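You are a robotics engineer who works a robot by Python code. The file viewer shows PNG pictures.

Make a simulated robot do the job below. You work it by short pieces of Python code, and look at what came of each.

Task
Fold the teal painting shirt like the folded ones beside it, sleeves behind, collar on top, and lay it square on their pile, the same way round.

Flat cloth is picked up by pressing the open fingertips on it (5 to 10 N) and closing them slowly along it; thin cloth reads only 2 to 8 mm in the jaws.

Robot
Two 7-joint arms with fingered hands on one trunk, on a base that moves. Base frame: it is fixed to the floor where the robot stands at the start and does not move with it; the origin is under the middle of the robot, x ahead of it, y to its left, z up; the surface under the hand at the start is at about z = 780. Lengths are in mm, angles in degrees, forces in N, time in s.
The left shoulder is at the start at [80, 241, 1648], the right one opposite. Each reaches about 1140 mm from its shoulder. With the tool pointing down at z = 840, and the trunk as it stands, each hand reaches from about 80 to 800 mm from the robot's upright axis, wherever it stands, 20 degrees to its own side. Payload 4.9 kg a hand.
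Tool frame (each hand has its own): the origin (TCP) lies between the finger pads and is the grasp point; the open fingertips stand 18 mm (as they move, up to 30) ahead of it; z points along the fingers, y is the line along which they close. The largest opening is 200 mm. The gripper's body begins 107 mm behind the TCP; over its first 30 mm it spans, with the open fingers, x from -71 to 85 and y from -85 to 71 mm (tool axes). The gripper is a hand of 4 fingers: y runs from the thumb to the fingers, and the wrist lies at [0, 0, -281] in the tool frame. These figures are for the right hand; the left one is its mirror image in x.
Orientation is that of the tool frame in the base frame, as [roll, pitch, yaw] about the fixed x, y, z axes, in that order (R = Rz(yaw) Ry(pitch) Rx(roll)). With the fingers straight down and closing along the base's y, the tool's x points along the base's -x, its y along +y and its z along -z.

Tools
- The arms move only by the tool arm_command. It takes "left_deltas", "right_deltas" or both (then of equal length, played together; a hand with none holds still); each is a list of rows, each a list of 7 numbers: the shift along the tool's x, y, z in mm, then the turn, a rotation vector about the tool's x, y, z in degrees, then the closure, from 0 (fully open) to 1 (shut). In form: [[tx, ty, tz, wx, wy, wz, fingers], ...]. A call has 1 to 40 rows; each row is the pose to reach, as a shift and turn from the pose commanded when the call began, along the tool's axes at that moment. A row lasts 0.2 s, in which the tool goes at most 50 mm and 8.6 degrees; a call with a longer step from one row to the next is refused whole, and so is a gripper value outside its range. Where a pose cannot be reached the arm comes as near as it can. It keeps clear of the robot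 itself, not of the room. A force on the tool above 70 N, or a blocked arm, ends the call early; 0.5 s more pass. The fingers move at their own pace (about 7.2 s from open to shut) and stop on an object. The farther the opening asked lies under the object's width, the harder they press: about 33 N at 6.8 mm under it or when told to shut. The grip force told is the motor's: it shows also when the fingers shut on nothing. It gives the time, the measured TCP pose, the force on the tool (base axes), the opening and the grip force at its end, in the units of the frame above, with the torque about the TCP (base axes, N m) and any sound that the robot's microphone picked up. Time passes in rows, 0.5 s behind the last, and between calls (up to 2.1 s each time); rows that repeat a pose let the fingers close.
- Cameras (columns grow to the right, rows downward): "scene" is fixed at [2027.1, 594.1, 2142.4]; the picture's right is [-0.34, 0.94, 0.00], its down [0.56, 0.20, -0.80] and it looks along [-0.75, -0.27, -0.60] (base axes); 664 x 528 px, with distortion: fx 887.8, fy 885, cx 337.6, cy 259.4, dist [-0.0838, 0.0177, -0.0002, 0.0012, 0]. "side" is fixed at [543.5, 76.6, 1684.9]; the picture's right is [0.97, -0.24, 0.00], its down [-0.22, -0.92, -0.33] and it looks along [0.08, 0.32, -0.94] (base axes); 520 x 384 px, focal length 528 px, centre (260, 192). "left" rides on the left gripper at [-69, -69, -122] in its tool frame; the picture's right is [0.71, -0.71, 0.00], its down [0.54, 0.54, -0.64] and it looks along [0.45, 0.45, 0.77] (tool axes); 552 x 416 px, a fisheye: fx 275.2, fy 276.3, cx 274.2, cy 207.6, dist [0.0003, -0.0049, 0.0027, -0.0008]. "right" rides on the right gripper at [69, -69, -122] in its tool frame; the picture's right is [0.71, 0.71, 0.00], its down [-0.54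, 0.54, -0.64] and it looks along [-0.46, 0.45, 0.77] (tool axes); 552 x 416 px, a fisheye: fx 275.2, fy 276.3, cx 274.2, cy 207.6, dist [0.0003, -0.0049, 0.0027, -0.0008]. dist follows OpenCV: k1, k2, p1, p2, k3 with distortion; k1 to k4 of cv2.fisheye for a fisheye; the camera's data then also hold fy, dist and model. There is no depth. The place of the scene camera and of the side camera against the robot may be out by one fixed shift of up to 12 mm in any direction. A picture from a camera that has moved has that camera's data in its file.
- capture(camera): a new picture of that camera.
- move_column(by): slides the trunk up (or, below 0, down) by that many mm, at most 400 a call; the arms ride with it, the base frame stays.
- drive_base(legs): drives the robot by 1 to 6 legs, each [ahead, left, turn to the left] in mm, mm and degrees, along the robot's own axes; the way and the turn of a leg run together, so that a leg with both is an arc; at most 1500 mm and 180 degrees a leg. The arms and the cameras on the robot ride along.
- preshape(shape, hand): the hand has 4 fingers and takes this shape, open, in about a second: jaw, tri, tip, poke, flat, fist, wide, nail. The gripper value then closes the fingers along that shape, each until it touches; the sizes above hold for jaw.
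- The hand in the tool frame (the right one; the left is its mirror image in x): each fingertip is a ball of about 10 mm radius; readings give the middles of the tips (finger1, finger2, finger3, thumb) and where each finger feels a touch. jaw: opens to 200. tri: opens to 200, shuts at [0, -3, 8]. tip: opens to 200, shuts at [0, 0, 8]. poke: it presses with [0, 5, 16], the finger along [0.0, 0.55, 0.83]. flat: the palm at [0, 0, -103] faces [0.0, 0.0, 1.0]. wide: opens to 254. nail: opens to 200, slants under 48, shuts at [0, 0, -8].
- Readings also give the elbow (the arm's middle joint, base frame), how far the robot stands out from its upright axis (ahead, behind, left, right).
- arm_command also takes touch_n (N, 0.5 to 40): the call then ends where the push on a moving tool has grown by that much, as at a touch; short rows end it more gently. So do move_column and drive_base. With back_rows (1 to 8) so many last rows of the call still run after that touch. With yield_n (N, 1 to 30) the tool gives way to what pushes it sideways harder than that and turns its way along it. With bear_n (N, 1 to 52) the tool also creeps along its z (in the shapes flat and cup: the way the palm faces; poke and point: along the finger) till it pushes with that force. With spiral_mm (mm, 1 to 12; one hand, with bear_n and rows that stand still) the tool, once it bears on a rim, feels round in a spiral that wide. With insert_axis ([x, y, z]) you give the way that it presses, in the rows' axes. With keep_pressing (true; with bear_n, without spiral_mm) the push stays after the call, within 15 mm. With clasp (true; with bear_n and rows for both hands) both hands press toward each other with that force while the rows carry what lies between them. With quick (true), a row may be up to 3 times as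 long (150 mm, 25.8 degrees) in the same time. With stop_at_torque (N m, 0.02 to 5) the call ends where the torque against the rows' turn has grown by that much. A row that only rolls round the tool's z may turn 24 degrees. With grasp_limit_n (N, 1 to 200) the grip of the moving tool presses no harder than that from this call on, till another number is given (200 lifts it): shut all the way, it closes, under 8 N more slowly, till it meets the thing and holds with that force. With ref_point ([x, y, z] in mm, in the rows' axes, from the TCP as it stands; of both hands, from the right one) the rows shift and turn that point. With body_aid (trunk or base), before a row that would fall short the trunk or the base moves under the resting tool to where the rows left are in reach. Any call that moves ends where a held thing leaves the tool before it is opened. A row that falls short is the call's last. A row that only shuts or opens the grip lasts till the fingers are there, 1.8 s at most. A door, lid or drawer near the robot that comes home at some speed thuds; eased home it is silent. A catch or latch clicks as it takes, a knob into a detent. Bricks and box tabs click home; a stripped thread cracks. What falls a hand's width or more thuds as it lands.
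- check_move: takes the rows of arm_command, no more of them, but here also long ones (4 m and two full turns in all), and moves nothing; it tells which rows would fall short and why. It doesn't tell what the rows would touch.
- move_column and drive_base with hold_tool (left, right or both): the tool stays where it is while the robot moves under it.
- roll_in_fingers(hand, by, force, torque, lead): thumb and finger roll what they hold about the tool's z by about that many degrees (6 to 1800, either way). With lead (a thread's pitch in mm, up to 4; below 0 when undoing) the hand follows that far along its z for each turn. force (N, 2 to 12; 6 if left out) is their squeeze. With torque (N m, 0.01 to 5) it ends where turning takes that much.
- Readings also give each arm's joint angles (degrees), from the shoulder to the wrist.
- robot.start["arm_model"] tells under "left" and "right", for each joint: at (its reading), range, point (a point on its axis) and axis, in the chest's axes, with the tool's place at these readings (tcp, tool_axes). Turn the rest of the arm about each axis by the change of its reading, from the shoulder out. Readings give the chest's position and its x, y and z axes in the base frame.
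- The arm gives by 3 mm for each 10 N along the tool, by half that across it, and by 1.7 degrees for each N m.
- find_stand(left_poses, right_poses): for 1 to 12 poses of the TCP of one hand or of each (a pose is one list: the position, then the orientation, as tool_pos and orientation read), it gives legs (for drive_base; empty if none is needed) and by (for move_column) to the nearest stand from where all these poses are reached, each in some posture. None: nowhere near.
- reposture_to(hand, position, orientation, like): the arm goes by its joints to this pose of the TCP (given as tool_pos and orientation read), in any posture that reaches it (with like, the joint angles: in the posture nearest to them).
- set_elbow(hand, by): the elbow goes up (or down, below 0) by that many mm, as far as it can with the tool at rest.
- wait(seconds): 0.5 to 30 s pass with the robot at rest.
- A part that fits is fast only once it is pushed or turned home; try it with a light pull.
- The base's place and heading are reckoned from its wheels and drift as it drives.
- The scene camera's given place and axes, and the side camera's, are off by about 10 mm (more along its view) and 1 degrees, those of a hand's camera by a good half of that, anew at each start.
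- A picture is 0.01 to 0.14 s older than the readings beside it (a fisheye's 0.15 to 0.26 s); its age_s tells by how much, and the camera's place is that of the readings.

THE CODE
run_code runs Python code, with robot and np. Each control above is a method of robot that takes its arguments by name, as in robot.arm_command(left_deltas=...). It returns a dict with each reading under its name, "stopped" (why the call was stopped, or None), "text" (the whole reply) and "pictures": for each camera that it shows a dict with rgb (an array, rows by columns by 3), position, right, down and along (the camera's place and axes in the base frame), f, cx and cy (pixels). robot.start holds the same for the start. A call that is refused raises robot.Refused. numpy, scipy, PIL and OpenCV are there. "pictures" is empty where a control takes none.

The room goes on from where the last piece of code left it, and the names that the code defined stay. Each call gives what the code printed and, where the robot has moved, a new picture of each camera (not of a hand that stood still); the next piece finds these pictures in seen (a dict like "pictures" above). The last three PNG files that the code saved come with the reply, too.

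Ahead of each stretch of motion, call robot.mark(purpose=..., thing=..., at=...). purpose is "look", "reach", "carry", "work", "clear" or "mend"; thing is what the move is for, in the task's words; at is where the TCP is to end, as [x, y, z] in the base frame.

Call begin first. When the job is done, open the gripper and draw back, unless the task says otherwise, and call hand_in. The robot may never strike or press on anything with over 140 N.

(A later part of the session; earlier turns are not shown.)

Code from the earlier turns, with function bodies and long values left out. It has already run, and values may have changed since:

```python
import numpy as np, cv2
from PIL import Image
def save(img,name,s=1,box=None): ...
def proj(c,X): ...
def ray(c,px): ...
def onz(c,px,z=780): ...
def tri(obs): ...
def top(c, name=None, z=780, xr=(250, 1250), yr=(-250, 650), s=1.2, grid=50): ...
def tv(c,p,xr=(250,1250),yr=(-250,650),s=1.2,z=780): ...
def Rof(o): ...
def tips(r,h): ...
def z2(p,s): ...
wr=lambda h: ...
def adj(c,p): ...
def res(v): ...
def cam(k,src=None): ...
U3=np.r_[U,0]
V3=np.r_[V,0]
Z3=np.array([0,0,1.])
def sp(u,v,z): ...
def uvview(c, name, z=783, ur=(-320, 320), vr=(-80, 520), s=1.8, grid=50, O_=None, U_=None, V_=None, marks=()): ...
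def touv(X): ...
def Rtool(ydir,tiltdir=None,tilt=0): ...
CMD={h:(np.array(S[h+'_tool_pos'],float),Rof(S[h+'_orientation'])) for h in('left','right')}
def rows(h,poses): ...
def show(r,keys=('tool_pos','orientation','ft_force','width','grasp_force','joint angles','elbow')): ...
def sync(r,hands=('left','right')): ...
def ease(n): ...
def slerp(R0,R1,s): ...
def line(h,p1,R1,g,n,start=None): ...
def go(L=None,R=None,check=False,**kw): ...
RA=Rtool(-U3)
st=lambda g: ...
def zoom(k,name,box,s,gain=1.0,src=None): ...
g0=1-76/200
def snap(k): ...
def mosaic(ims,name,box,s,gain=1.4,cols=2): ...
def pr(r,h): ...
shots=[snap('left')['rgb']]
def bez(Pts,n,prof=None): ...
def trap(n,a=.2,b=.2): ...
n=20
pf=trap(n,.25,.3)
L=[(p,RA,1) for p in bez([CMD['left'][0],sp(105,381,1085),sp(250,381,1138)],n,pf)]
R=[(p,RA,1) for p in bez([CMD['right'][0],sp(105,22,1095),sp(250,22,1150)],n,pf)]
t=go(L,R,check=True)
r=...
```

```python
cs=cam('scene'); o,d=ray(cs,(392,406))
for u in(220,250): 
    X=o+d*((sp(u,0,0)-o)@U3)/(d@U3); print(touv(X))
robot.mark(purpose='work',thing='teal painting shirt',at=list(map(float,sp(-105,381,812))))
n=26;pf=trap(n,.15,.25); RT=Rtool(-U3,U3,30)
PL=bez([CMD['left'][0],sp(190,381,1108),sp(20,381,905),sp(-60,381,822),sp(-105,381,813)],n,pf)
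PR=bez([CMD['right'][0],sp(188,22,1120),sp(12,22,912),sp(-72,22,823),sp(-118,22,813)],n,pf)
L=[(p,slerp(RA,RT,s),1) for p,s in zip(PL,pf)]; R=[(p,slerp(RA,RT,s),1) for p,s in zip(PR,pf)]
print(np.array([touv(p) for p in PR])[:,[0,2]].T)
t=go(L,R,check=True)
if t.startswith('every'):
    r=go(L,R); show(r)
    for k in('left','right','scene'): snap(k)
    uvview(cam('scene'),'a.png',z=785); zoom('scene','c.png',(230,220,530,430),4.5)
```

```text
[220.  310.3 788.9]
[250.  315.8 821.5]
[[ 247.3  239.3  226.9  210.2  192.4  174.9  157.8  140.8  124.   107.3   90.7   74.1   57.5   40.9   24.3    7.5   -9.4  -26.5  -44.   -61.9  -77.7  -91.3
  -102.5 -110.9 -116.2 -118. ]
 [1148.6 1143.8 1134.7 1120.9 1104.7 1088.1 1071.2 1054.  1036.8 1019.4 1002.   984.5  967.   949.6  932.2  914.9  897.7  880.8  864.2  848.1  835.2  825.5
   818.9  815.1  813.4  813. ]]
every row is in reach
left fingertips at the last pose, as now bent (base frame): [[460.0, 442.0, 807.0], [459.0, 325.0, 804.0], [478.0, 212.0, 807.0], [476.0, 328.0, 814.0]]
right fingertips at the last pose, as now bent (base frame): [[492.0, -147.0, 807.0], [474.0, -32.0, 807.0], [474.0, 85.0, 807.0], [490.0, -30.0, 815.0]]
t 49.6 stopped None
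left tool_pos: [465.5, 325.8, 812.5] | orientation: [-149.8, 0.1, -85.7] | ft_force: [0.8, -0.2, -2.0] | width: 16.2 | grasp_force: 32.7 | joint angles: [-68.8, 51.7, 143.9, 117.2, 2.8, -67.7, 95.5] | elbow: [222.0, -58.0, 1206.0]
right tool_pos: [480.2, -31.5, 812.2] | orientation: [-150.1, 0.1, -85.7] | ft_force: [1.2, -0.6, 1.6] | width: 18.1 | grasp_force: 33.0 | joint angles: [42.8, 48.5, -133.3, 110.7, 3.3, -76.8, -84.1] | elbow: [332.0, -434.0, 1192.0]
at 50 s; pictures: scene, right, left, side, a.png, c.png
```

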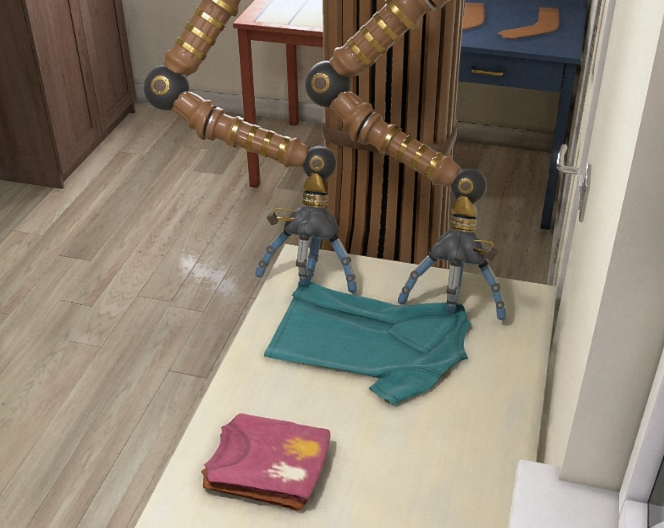

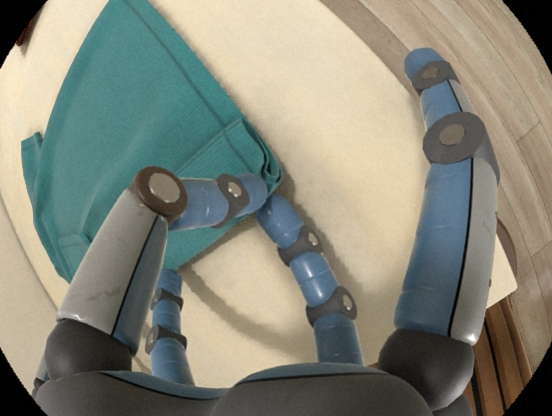

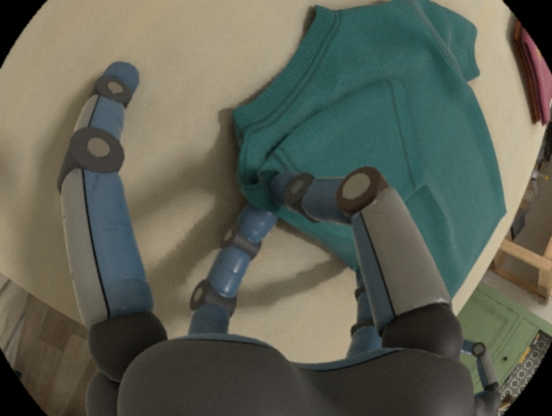

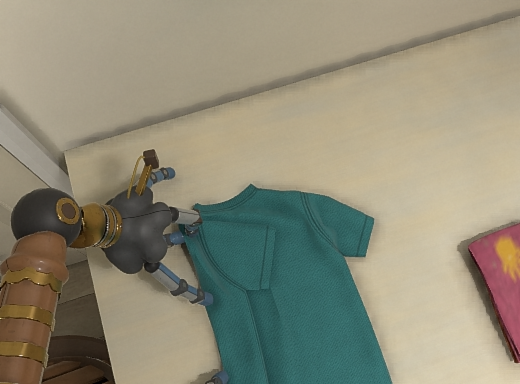

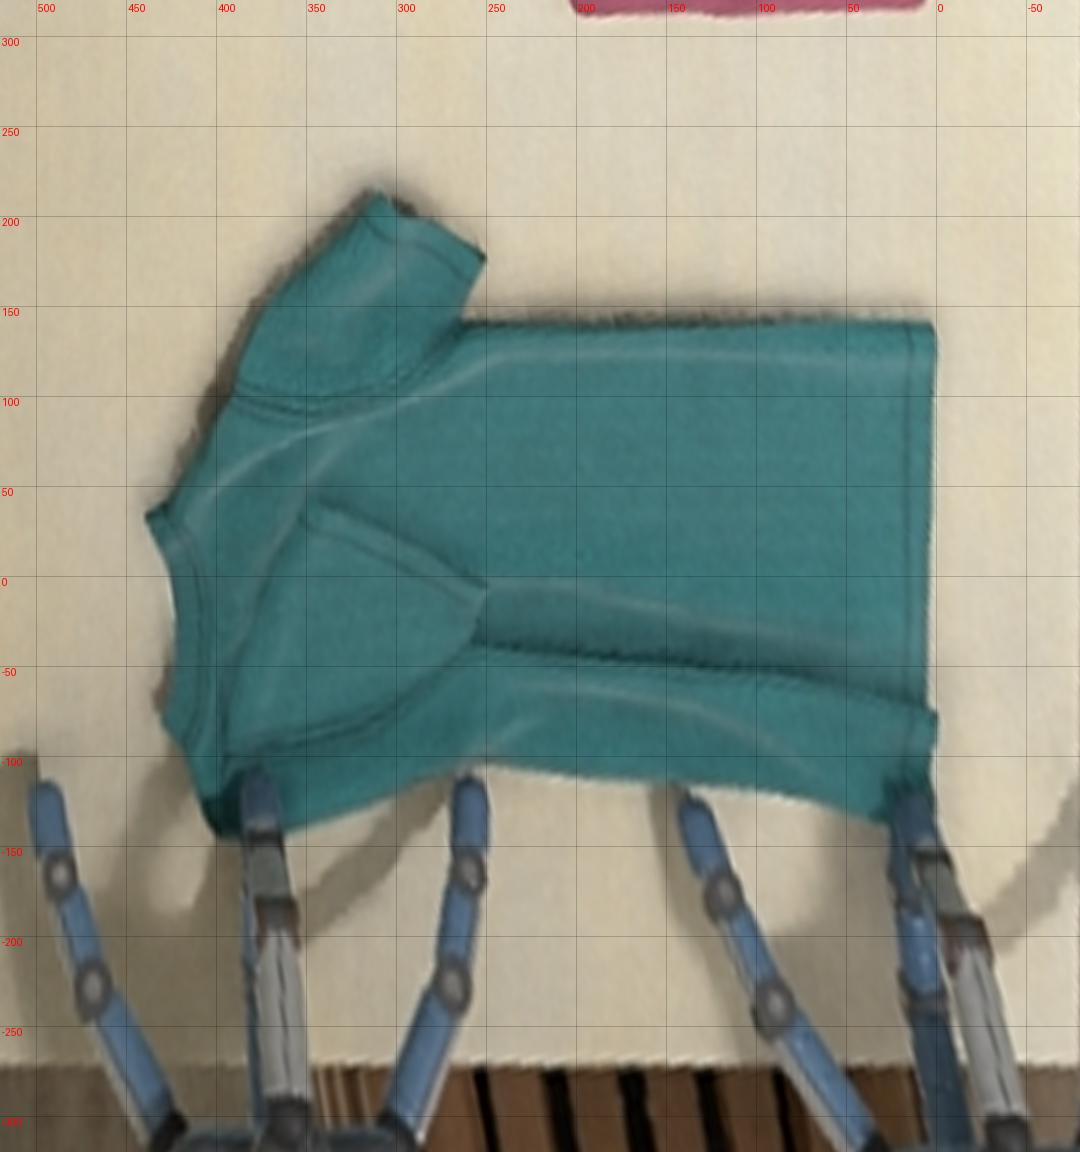

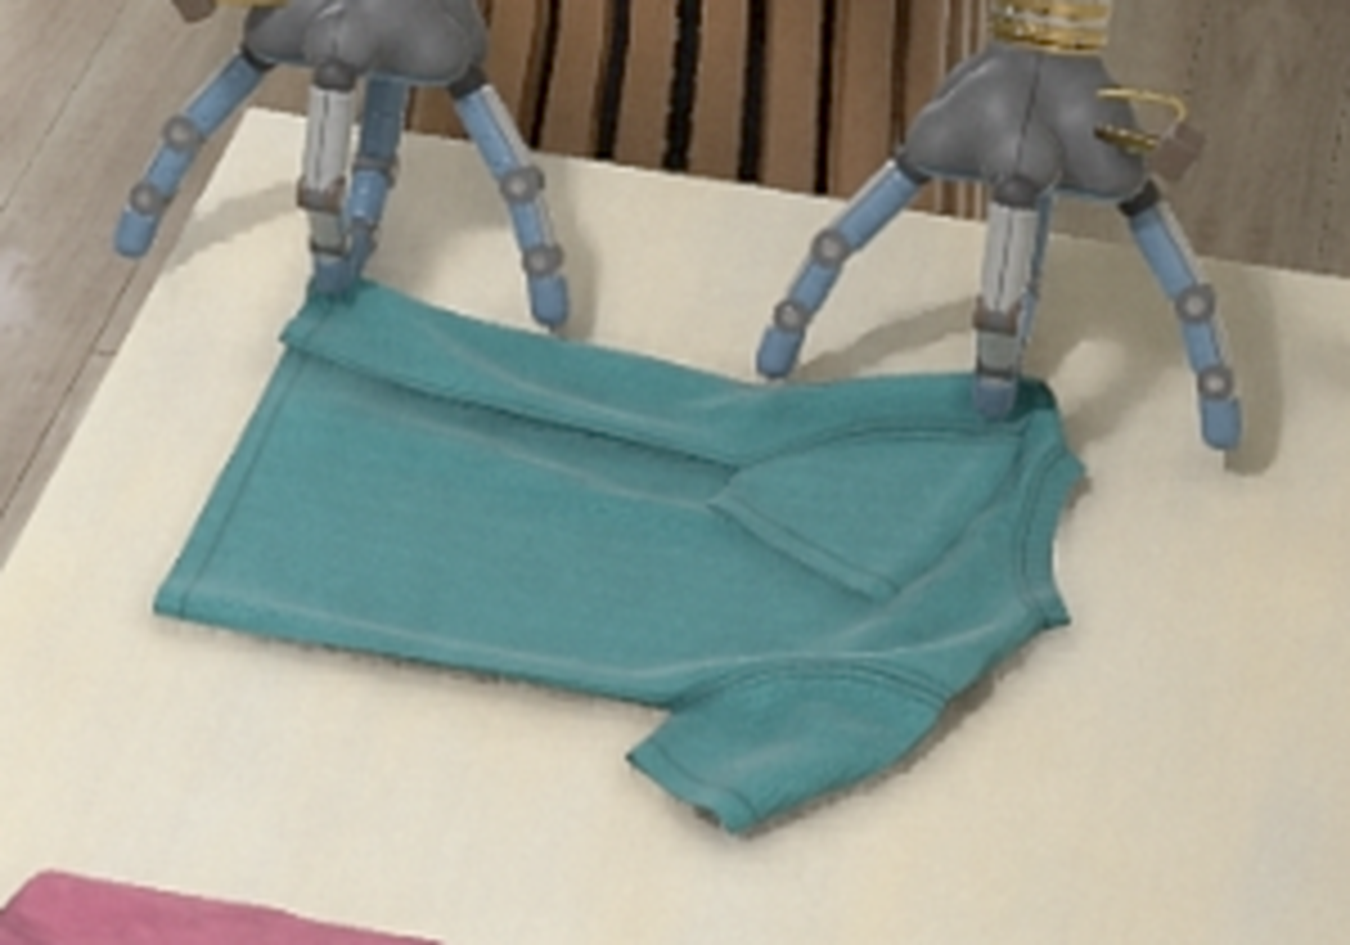

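```python
robot.mark(purpose='clear',thing='teal painting shirt',at=list(map(float,sp(-150,381,880))))
RT2=Rtool(-U3,U3,10)
def rel(h,v,u0):
    p0,R0=CMD[h]; g=1-34/200
    Q=[(p0-Z3*k,R0,g) for k in(1.5,3,3,3,3)]
    n=11;pf=trap(n,.3,.3)
    PP=bez([Q[-1][0],sp(u0-55,v,812),sp(u0-50,v,835),sp(u0-42,v,885)],n,pf)
    return Q+[(p,slerp(R0,RT2,s),g if i<5 else .7) for i,(p,s) in enumerate(zip(PP,pf))]
L=rel('left',381,-105);R=rel('right',22,-118)
t=go(L,R,check=True)
if t.startswith('every'):
    r=go(L,R); show(r)
    for k in('left','right','scene','side'): snap(k)
    uvview(cam('scene'),'a.png',z=787); uvview(cam('side'),'b.png',z=787); zoom('scene','c.png',(230,220,530,430),4.5)
```

```text
every row is in reach
left fingertips at the last pose, as now bent (base frame): [[416.0, 438.0, 878.0], [416.0, 322.0, 879.0], [434.0, 209.0, 878.0], [434.0, 324.0, 882.0]]
right fingertips at the last pose, as now bent (base frame): [[448.0, -150.0, 879.0], [430.0, -35.0, 881.0], [430.0, 81.0, 878.0], [448.0, -34.0, 883.0]]
t 53.7 stopped None
left tool_pos: [423.9, 323.1, 884.3] | orientation: [-169.9, 0.1, -85.6] | ft_force: [1.2, 1.5, -2.9] | width: 58.7 | grasp_force: 0.1 | joint angles: [-64.4, 57.4, 131.6, 126.8, -29.4, -80.1, 104.5] | elbow: [264.0, -72.0, 1245.0]
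right tool_pos: [437.9, -34.2, 884.3] | orientation: [-169.9, 0.0, -85.6] | ft_force: [0.6, 0.6, 0.4] | width: 58.6 | grasp_force: 0.1 | joint angles: [43.1, 52.0, -121.9, 119.6, 31.8, -85.9, -94.5] | elbow: [352.0, -447.0, 1217.0]
at 54 s; pictures: scene, right, left, side, a.png, b.png, c.png
```

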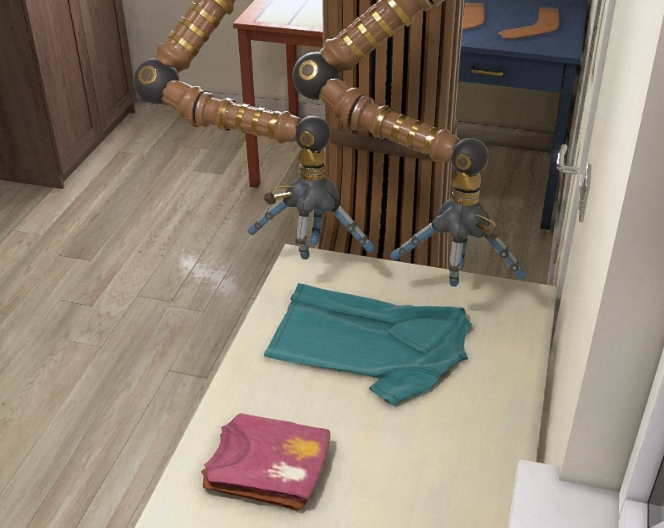

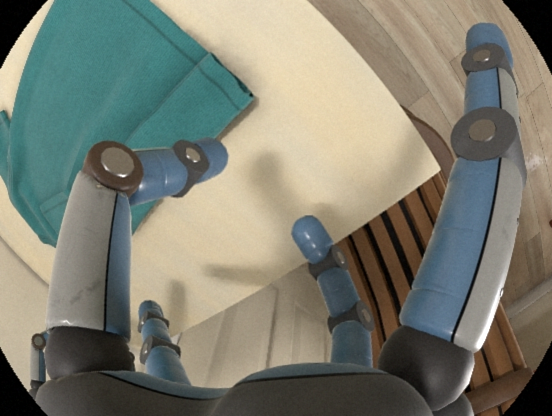

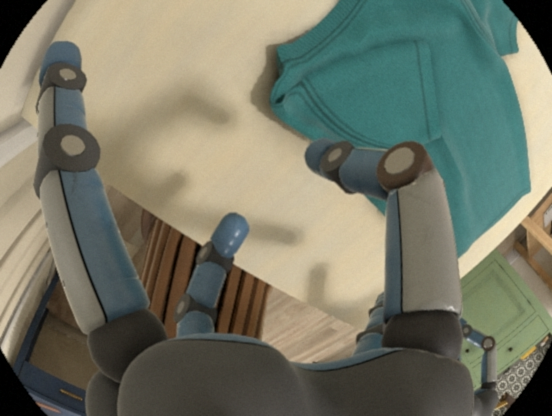

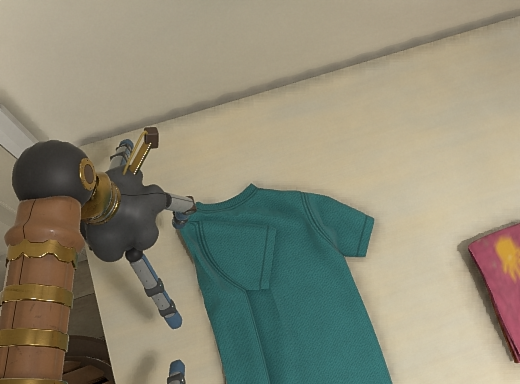

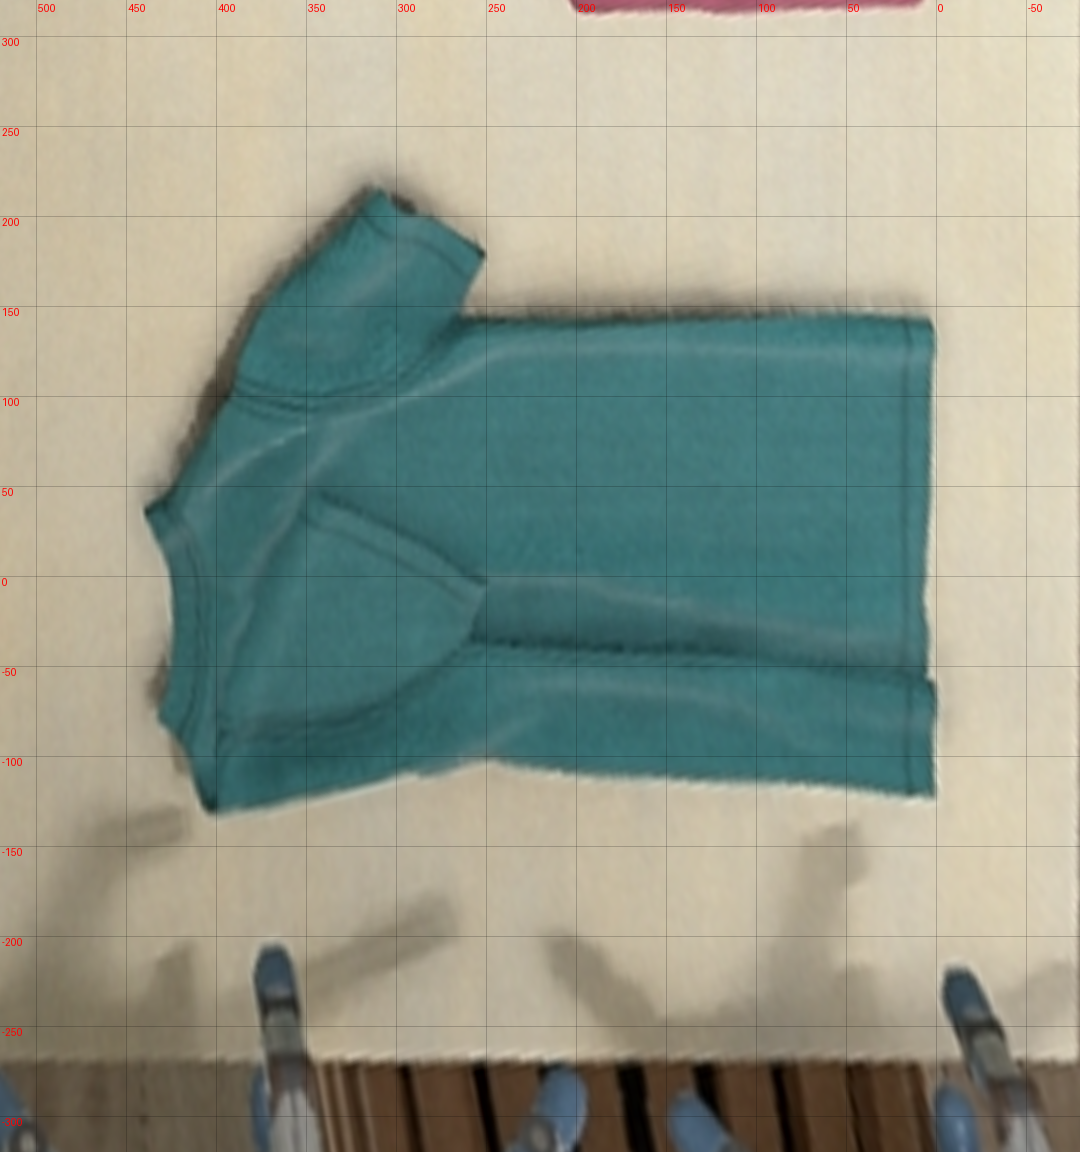

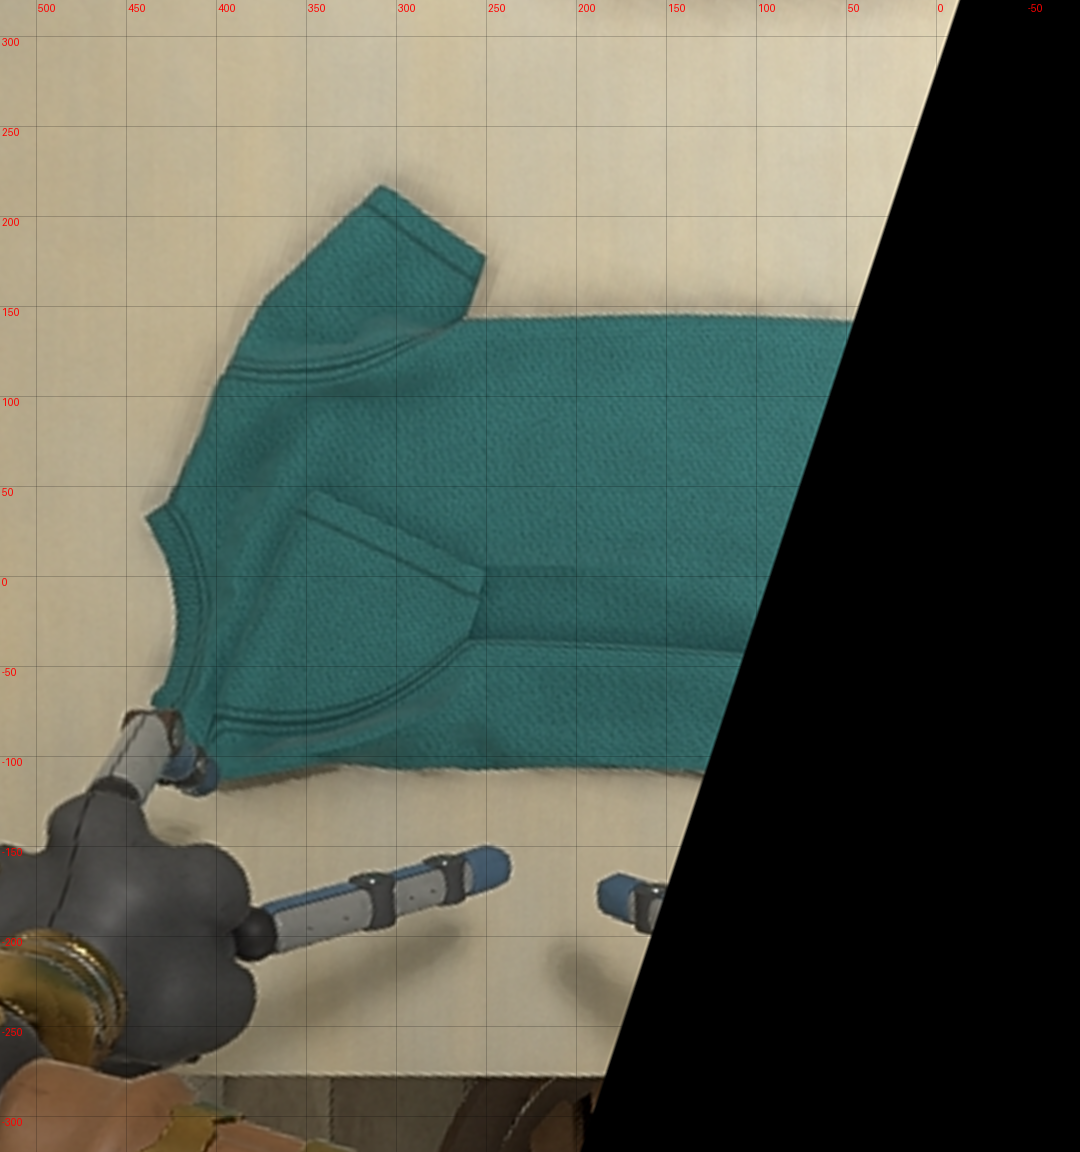

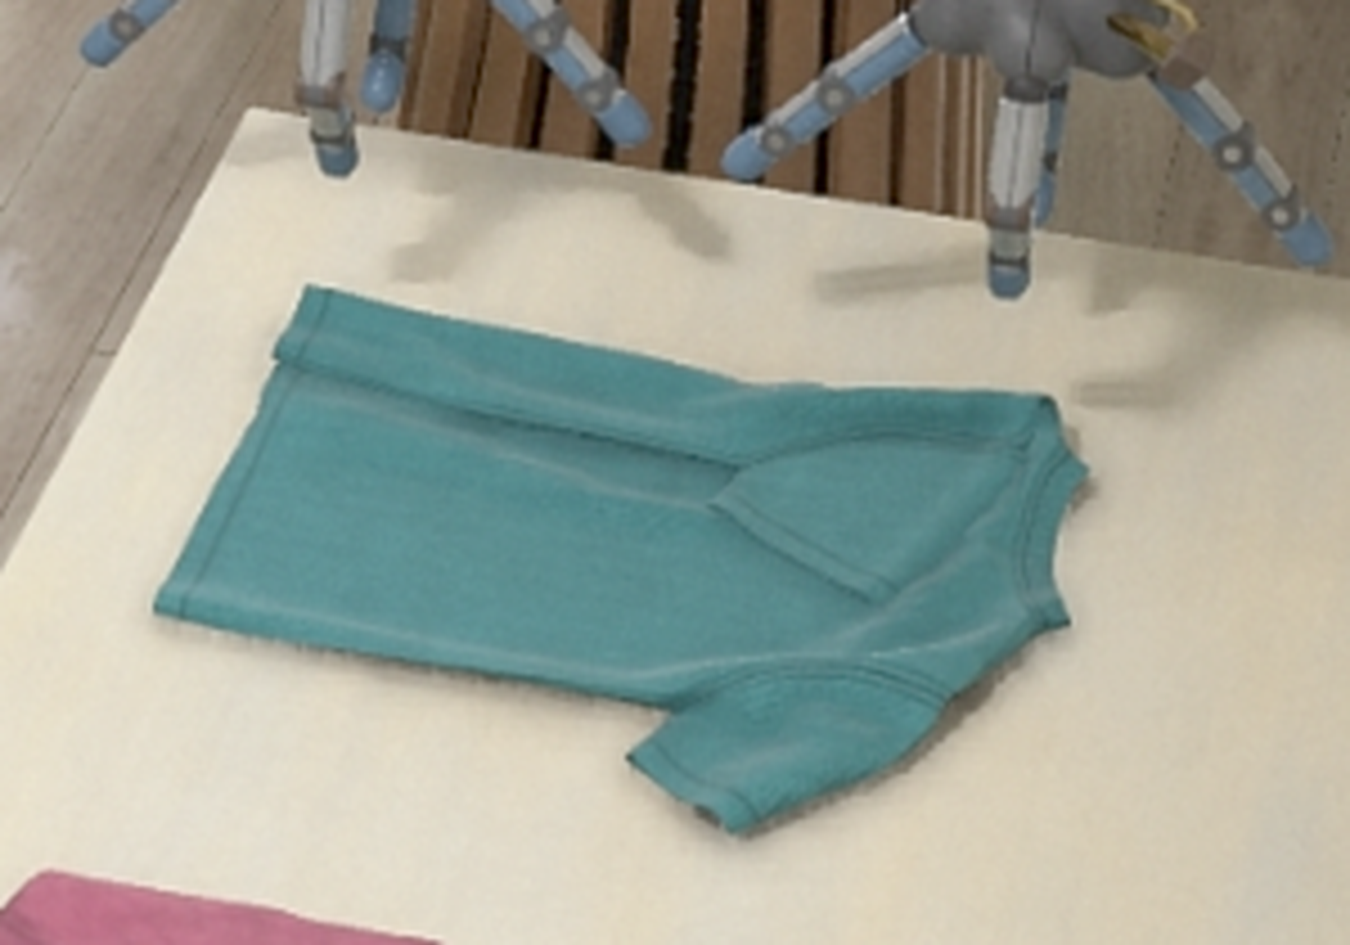

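```python
sync(r)
def dirv(a): a=np.radians(a); return np.cos(a)*U3+np.sin(a)*V3
def RY(a,tilt=0): return Rtool(-dirv(a),U3,tilt)
robot.mark(purpose='reach',thing='teal painting shirt',at=list(map(float,sp(170,318,828))))
n=16;pf=trap(n,.3,.35); pr_=np.minimum(1,pf*1.4)
PL=bez([CMD['left'][0],sp(100,375,890),sp(165,335,870),sp(170,318,828)],n,pf)
PR=bez([CMD['right'][0],sp(40,22,885),sp(103,26,865),sp(103,30,812)],n,pf)
gL=1-60/200; gR=1-58/200
L=[(p,slerp(CMD['left'][1],RY(-20),s),gL) for p,s in zip(PL,pr_)]
R=[(p,slerp(CMD['right'][1],RY(-35),s),gR) for p,s in zip(PR,pr_)]
def spare_gap(L,R,a=146):
    out=[]
    for (p,A,_),(q,B,_) in zip(L,R):
        f=lambda p,A:np.array([p+A@np.array([sg*(55+(a-55)*t),0,-125+113*t]) for sg in(1,-1) for t in np.linspace(0,1,12)])
        out.append(np.min(np.linalg.norm(f(p,A)[:,None]-f(q,B)[None],axis=2)))
    return np.round(out)
print(spare_gap(L,R))
t=go(L,R,check=True)
if t.startswith('every') and spare_gap(L,R).min()>45:
    r=go(L,R); show(r)
    for k in('left','right','scene','side'): snap(k)
    zoom('left','a.png',(100,60,460,320),3.5,1.4); zoom('right','b.png',(100,60,460,320),3.5,1.1)
    uvview(cam('left'),'c.png',z=786,ur=(40,280),vr=(200,460),s=4,grid=20,marks=[(170+40*np.cos(-.349),318+40*np.sin(-.349)),(170-40*np.cos(-.349),318-40*np.sin(-.349))])
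```

```text
[ 66.  66.  65.  66.  69.  76.  83.  92. 102. 111. 104.  94.  84.  77.  74.  73.]
every row is in reach
left fingertips at the last pose, as now bent (base frame): [[784.0, 427.0, 841.0], [707.0, 297.0, 820.0], [705.0, 145.0, 841.0], [782.0, 276.0, 820.0]]
right fingertips at the last pose, as now bent (base frame): [[625.0, -133.0, 825.0], [666.0, 13.0, 804.0], [774.0, 118.0, 825.0], [733.0, -27.0, 804.0]]
t 57.8 stopped None
left tool_pos: [744.6, 286.4, 828.0] | orientation: [-179.9, -0.3, -105.3] | ft_force: [0.4, 0.4, -1.1] | width: 58.9 | grasp_force: 0.1 | joint angles: [-32.9, 55.4, 93.9, 65.0, -58.7, -73.0, 126.5] | elbow: [410.0, 76.0, 1253.0]
right tool_pos: [699.8, -7.2, 812.6] | orientation: [-179.9, 0.2, -120.5] | ft_force: [0.2, -0.4, 2.2] | width: 57.0 | grasp_force: 0.1 | joint angles: [15.9, 49.6, -86.1, 63.7, 51.2, -75.6, -98.2] | elbow: [421.0, -295.0, 1222.0]
at 58 s; pictures: scene, right, left, side, a.png, b.png, c.png
```

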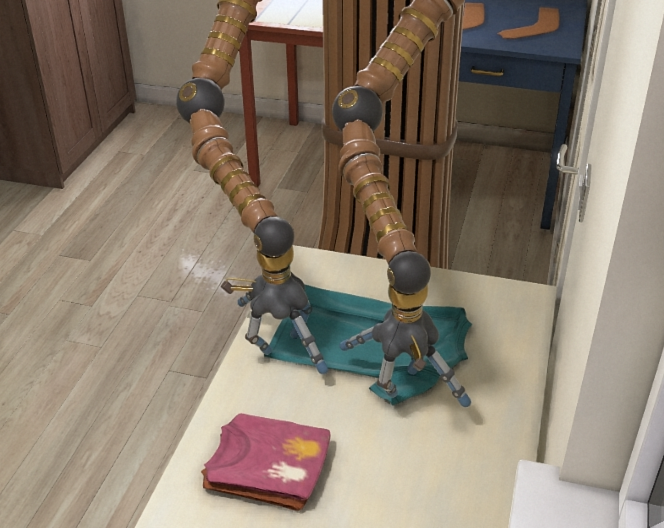

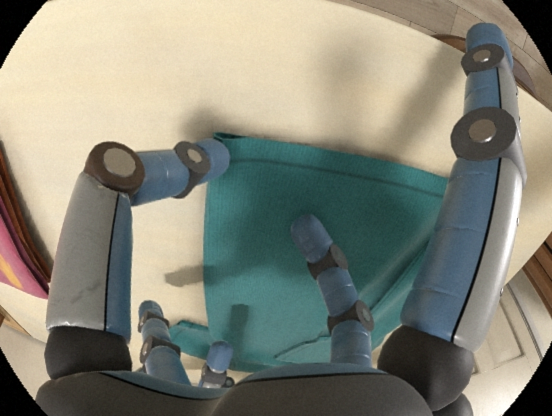

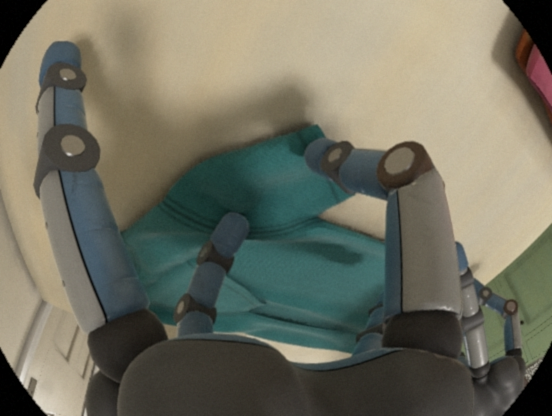

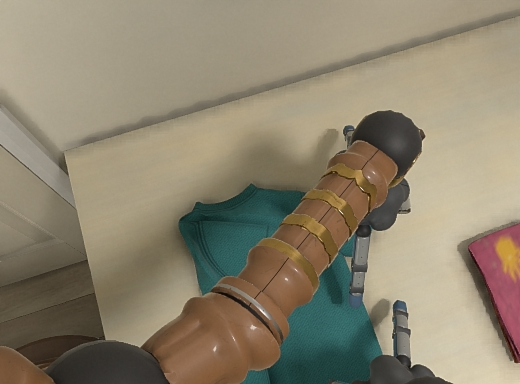

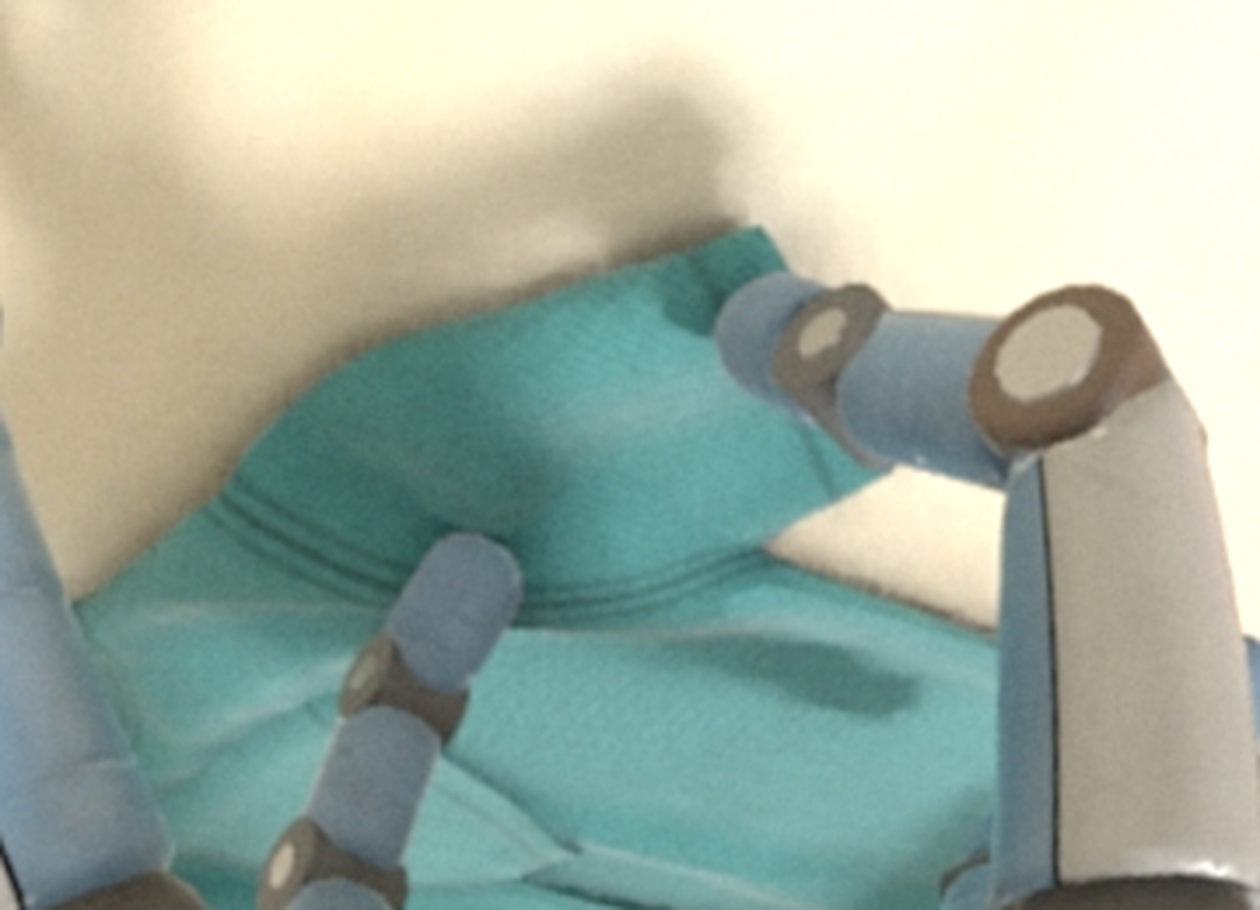

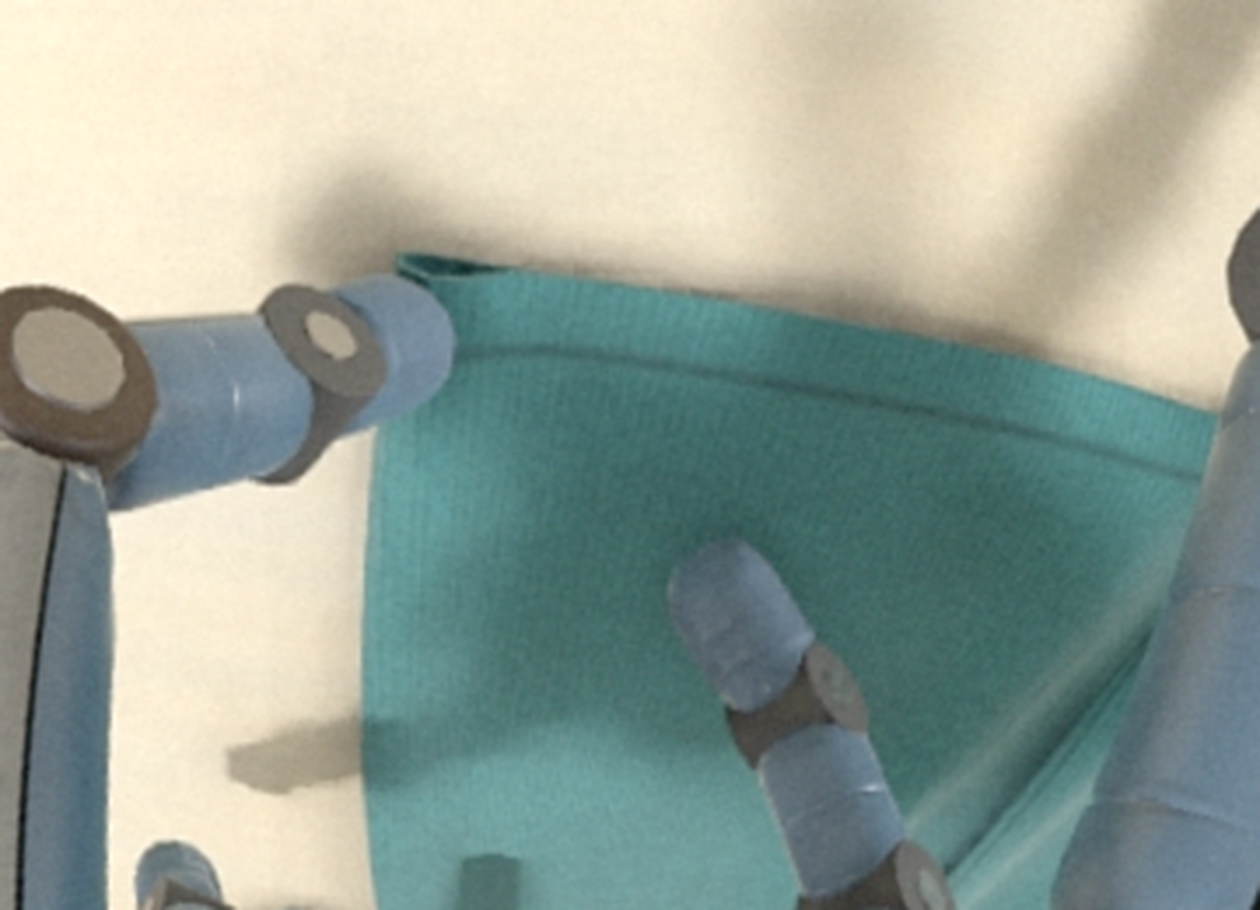

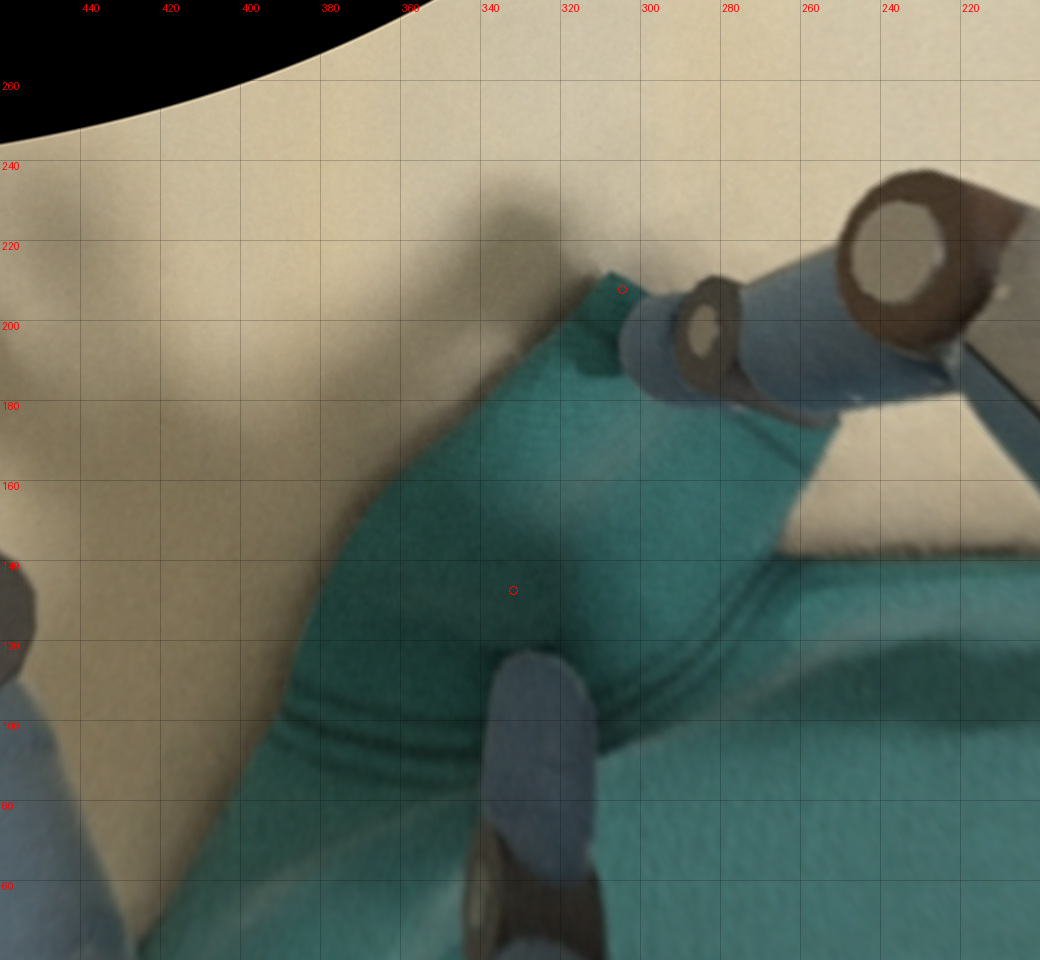

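```python
robot.mark(purpose='reach',thing='teal painting shirt',at=list(map(float,sp(140,326,799))))
L=line('left',sp(166,317,802.5),RY(-20),gL,6); R=line('right',sp(101,32,802),RY(-35),gR,6)
r=go(L,R)
r=robot.arm_command(left_deltas=[st(gL)]*5,right_deltas=[st(gR)]*5,bear_n=9); pr(r,'left'); pr(r,'right')
A=[snap('left')['rgb'],snap('right')['rgb']]
if min(r['left_ft_force'][2],r['right_ft_force'][2])>5:
    # tool y points inward (to the inner finger)
    qL=[[0,28*s,0,0,0,0,1.] for s in np.arange(1,11)/10]+[[0,28,0,0,0,0,1.]]
    qR=[[0,27*s,0,0,0,0,1.] for s in np.arange(1,11)/10]+[[0,27,0,0,0,0,1.]]
    r=robot.arm_command(left_deltas=qL,right_deltas=qR,bear_n=9); pr(r,'left'); pr(r,'right')
    A+=[snap('left')['rgb'],snap('right')['rgb']]
sync(r); print(touv(CMD['left'][0]),touv(CMD['right'][0]))
mosaic(A,'a.png',(150,110,390,290),3,1.3); snap('scene'); zoom('scene','c.png',(220,240,520,440),4.5)
```

```text
60.6 None tool_pos=[740.9, 284.8, 800.2] ft_force=[0.5, 0.4, 9.1] width=61.7 grasp_force=0.1 fingertips=[[-145.5, -0.1, -13.0], [-0.6, 38.4, 8.1], [146.5, 0.1, -13.2], [-0.8, -38.8, 6.9]] touch=None
60.6 None tool_pos=[697.8, -5.6, 800.5] ft_force=[-0.3, 0.6, 9.5] width=59.2 grasp_force=0.0 fingertips=[[145.9, 0.0, -12.3], [-0.3, 39.0, 7.7], [-146.2, 0.0, -12.6], [0.7, -37.6, 8.1]] touch=None
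63.3 None tool_pos=[713.8, 291.8, 801.9] ft_force=[1.9, -1.4, 10.4] width=0.0 grasp_force=32.7 fingertips=[[-144.6, -0.9, -12.6], [0.0, 8.2, 9.0], [146.5, 0.1, -13.2], [-0.6, -13.7, 8.5]] touch=None
63.3 None tool_pos=[674.2, 8.3, 801.3] ft_force=[2.3, 0.6, 11.4] width=0.0 grasp_force=33.0 fingertips=[[145.9, 0.0, -12.3], [-0.1, 11.1, 8.1], [-146.2, 0.0, -12.6], [0.0, -9.6, 9.2]] touch=None
[139.9 326.6 801.9] [ 78.8  46.9 801.3]
at 64 s; pictures: scene, right, left, side, a.png, c.png
```

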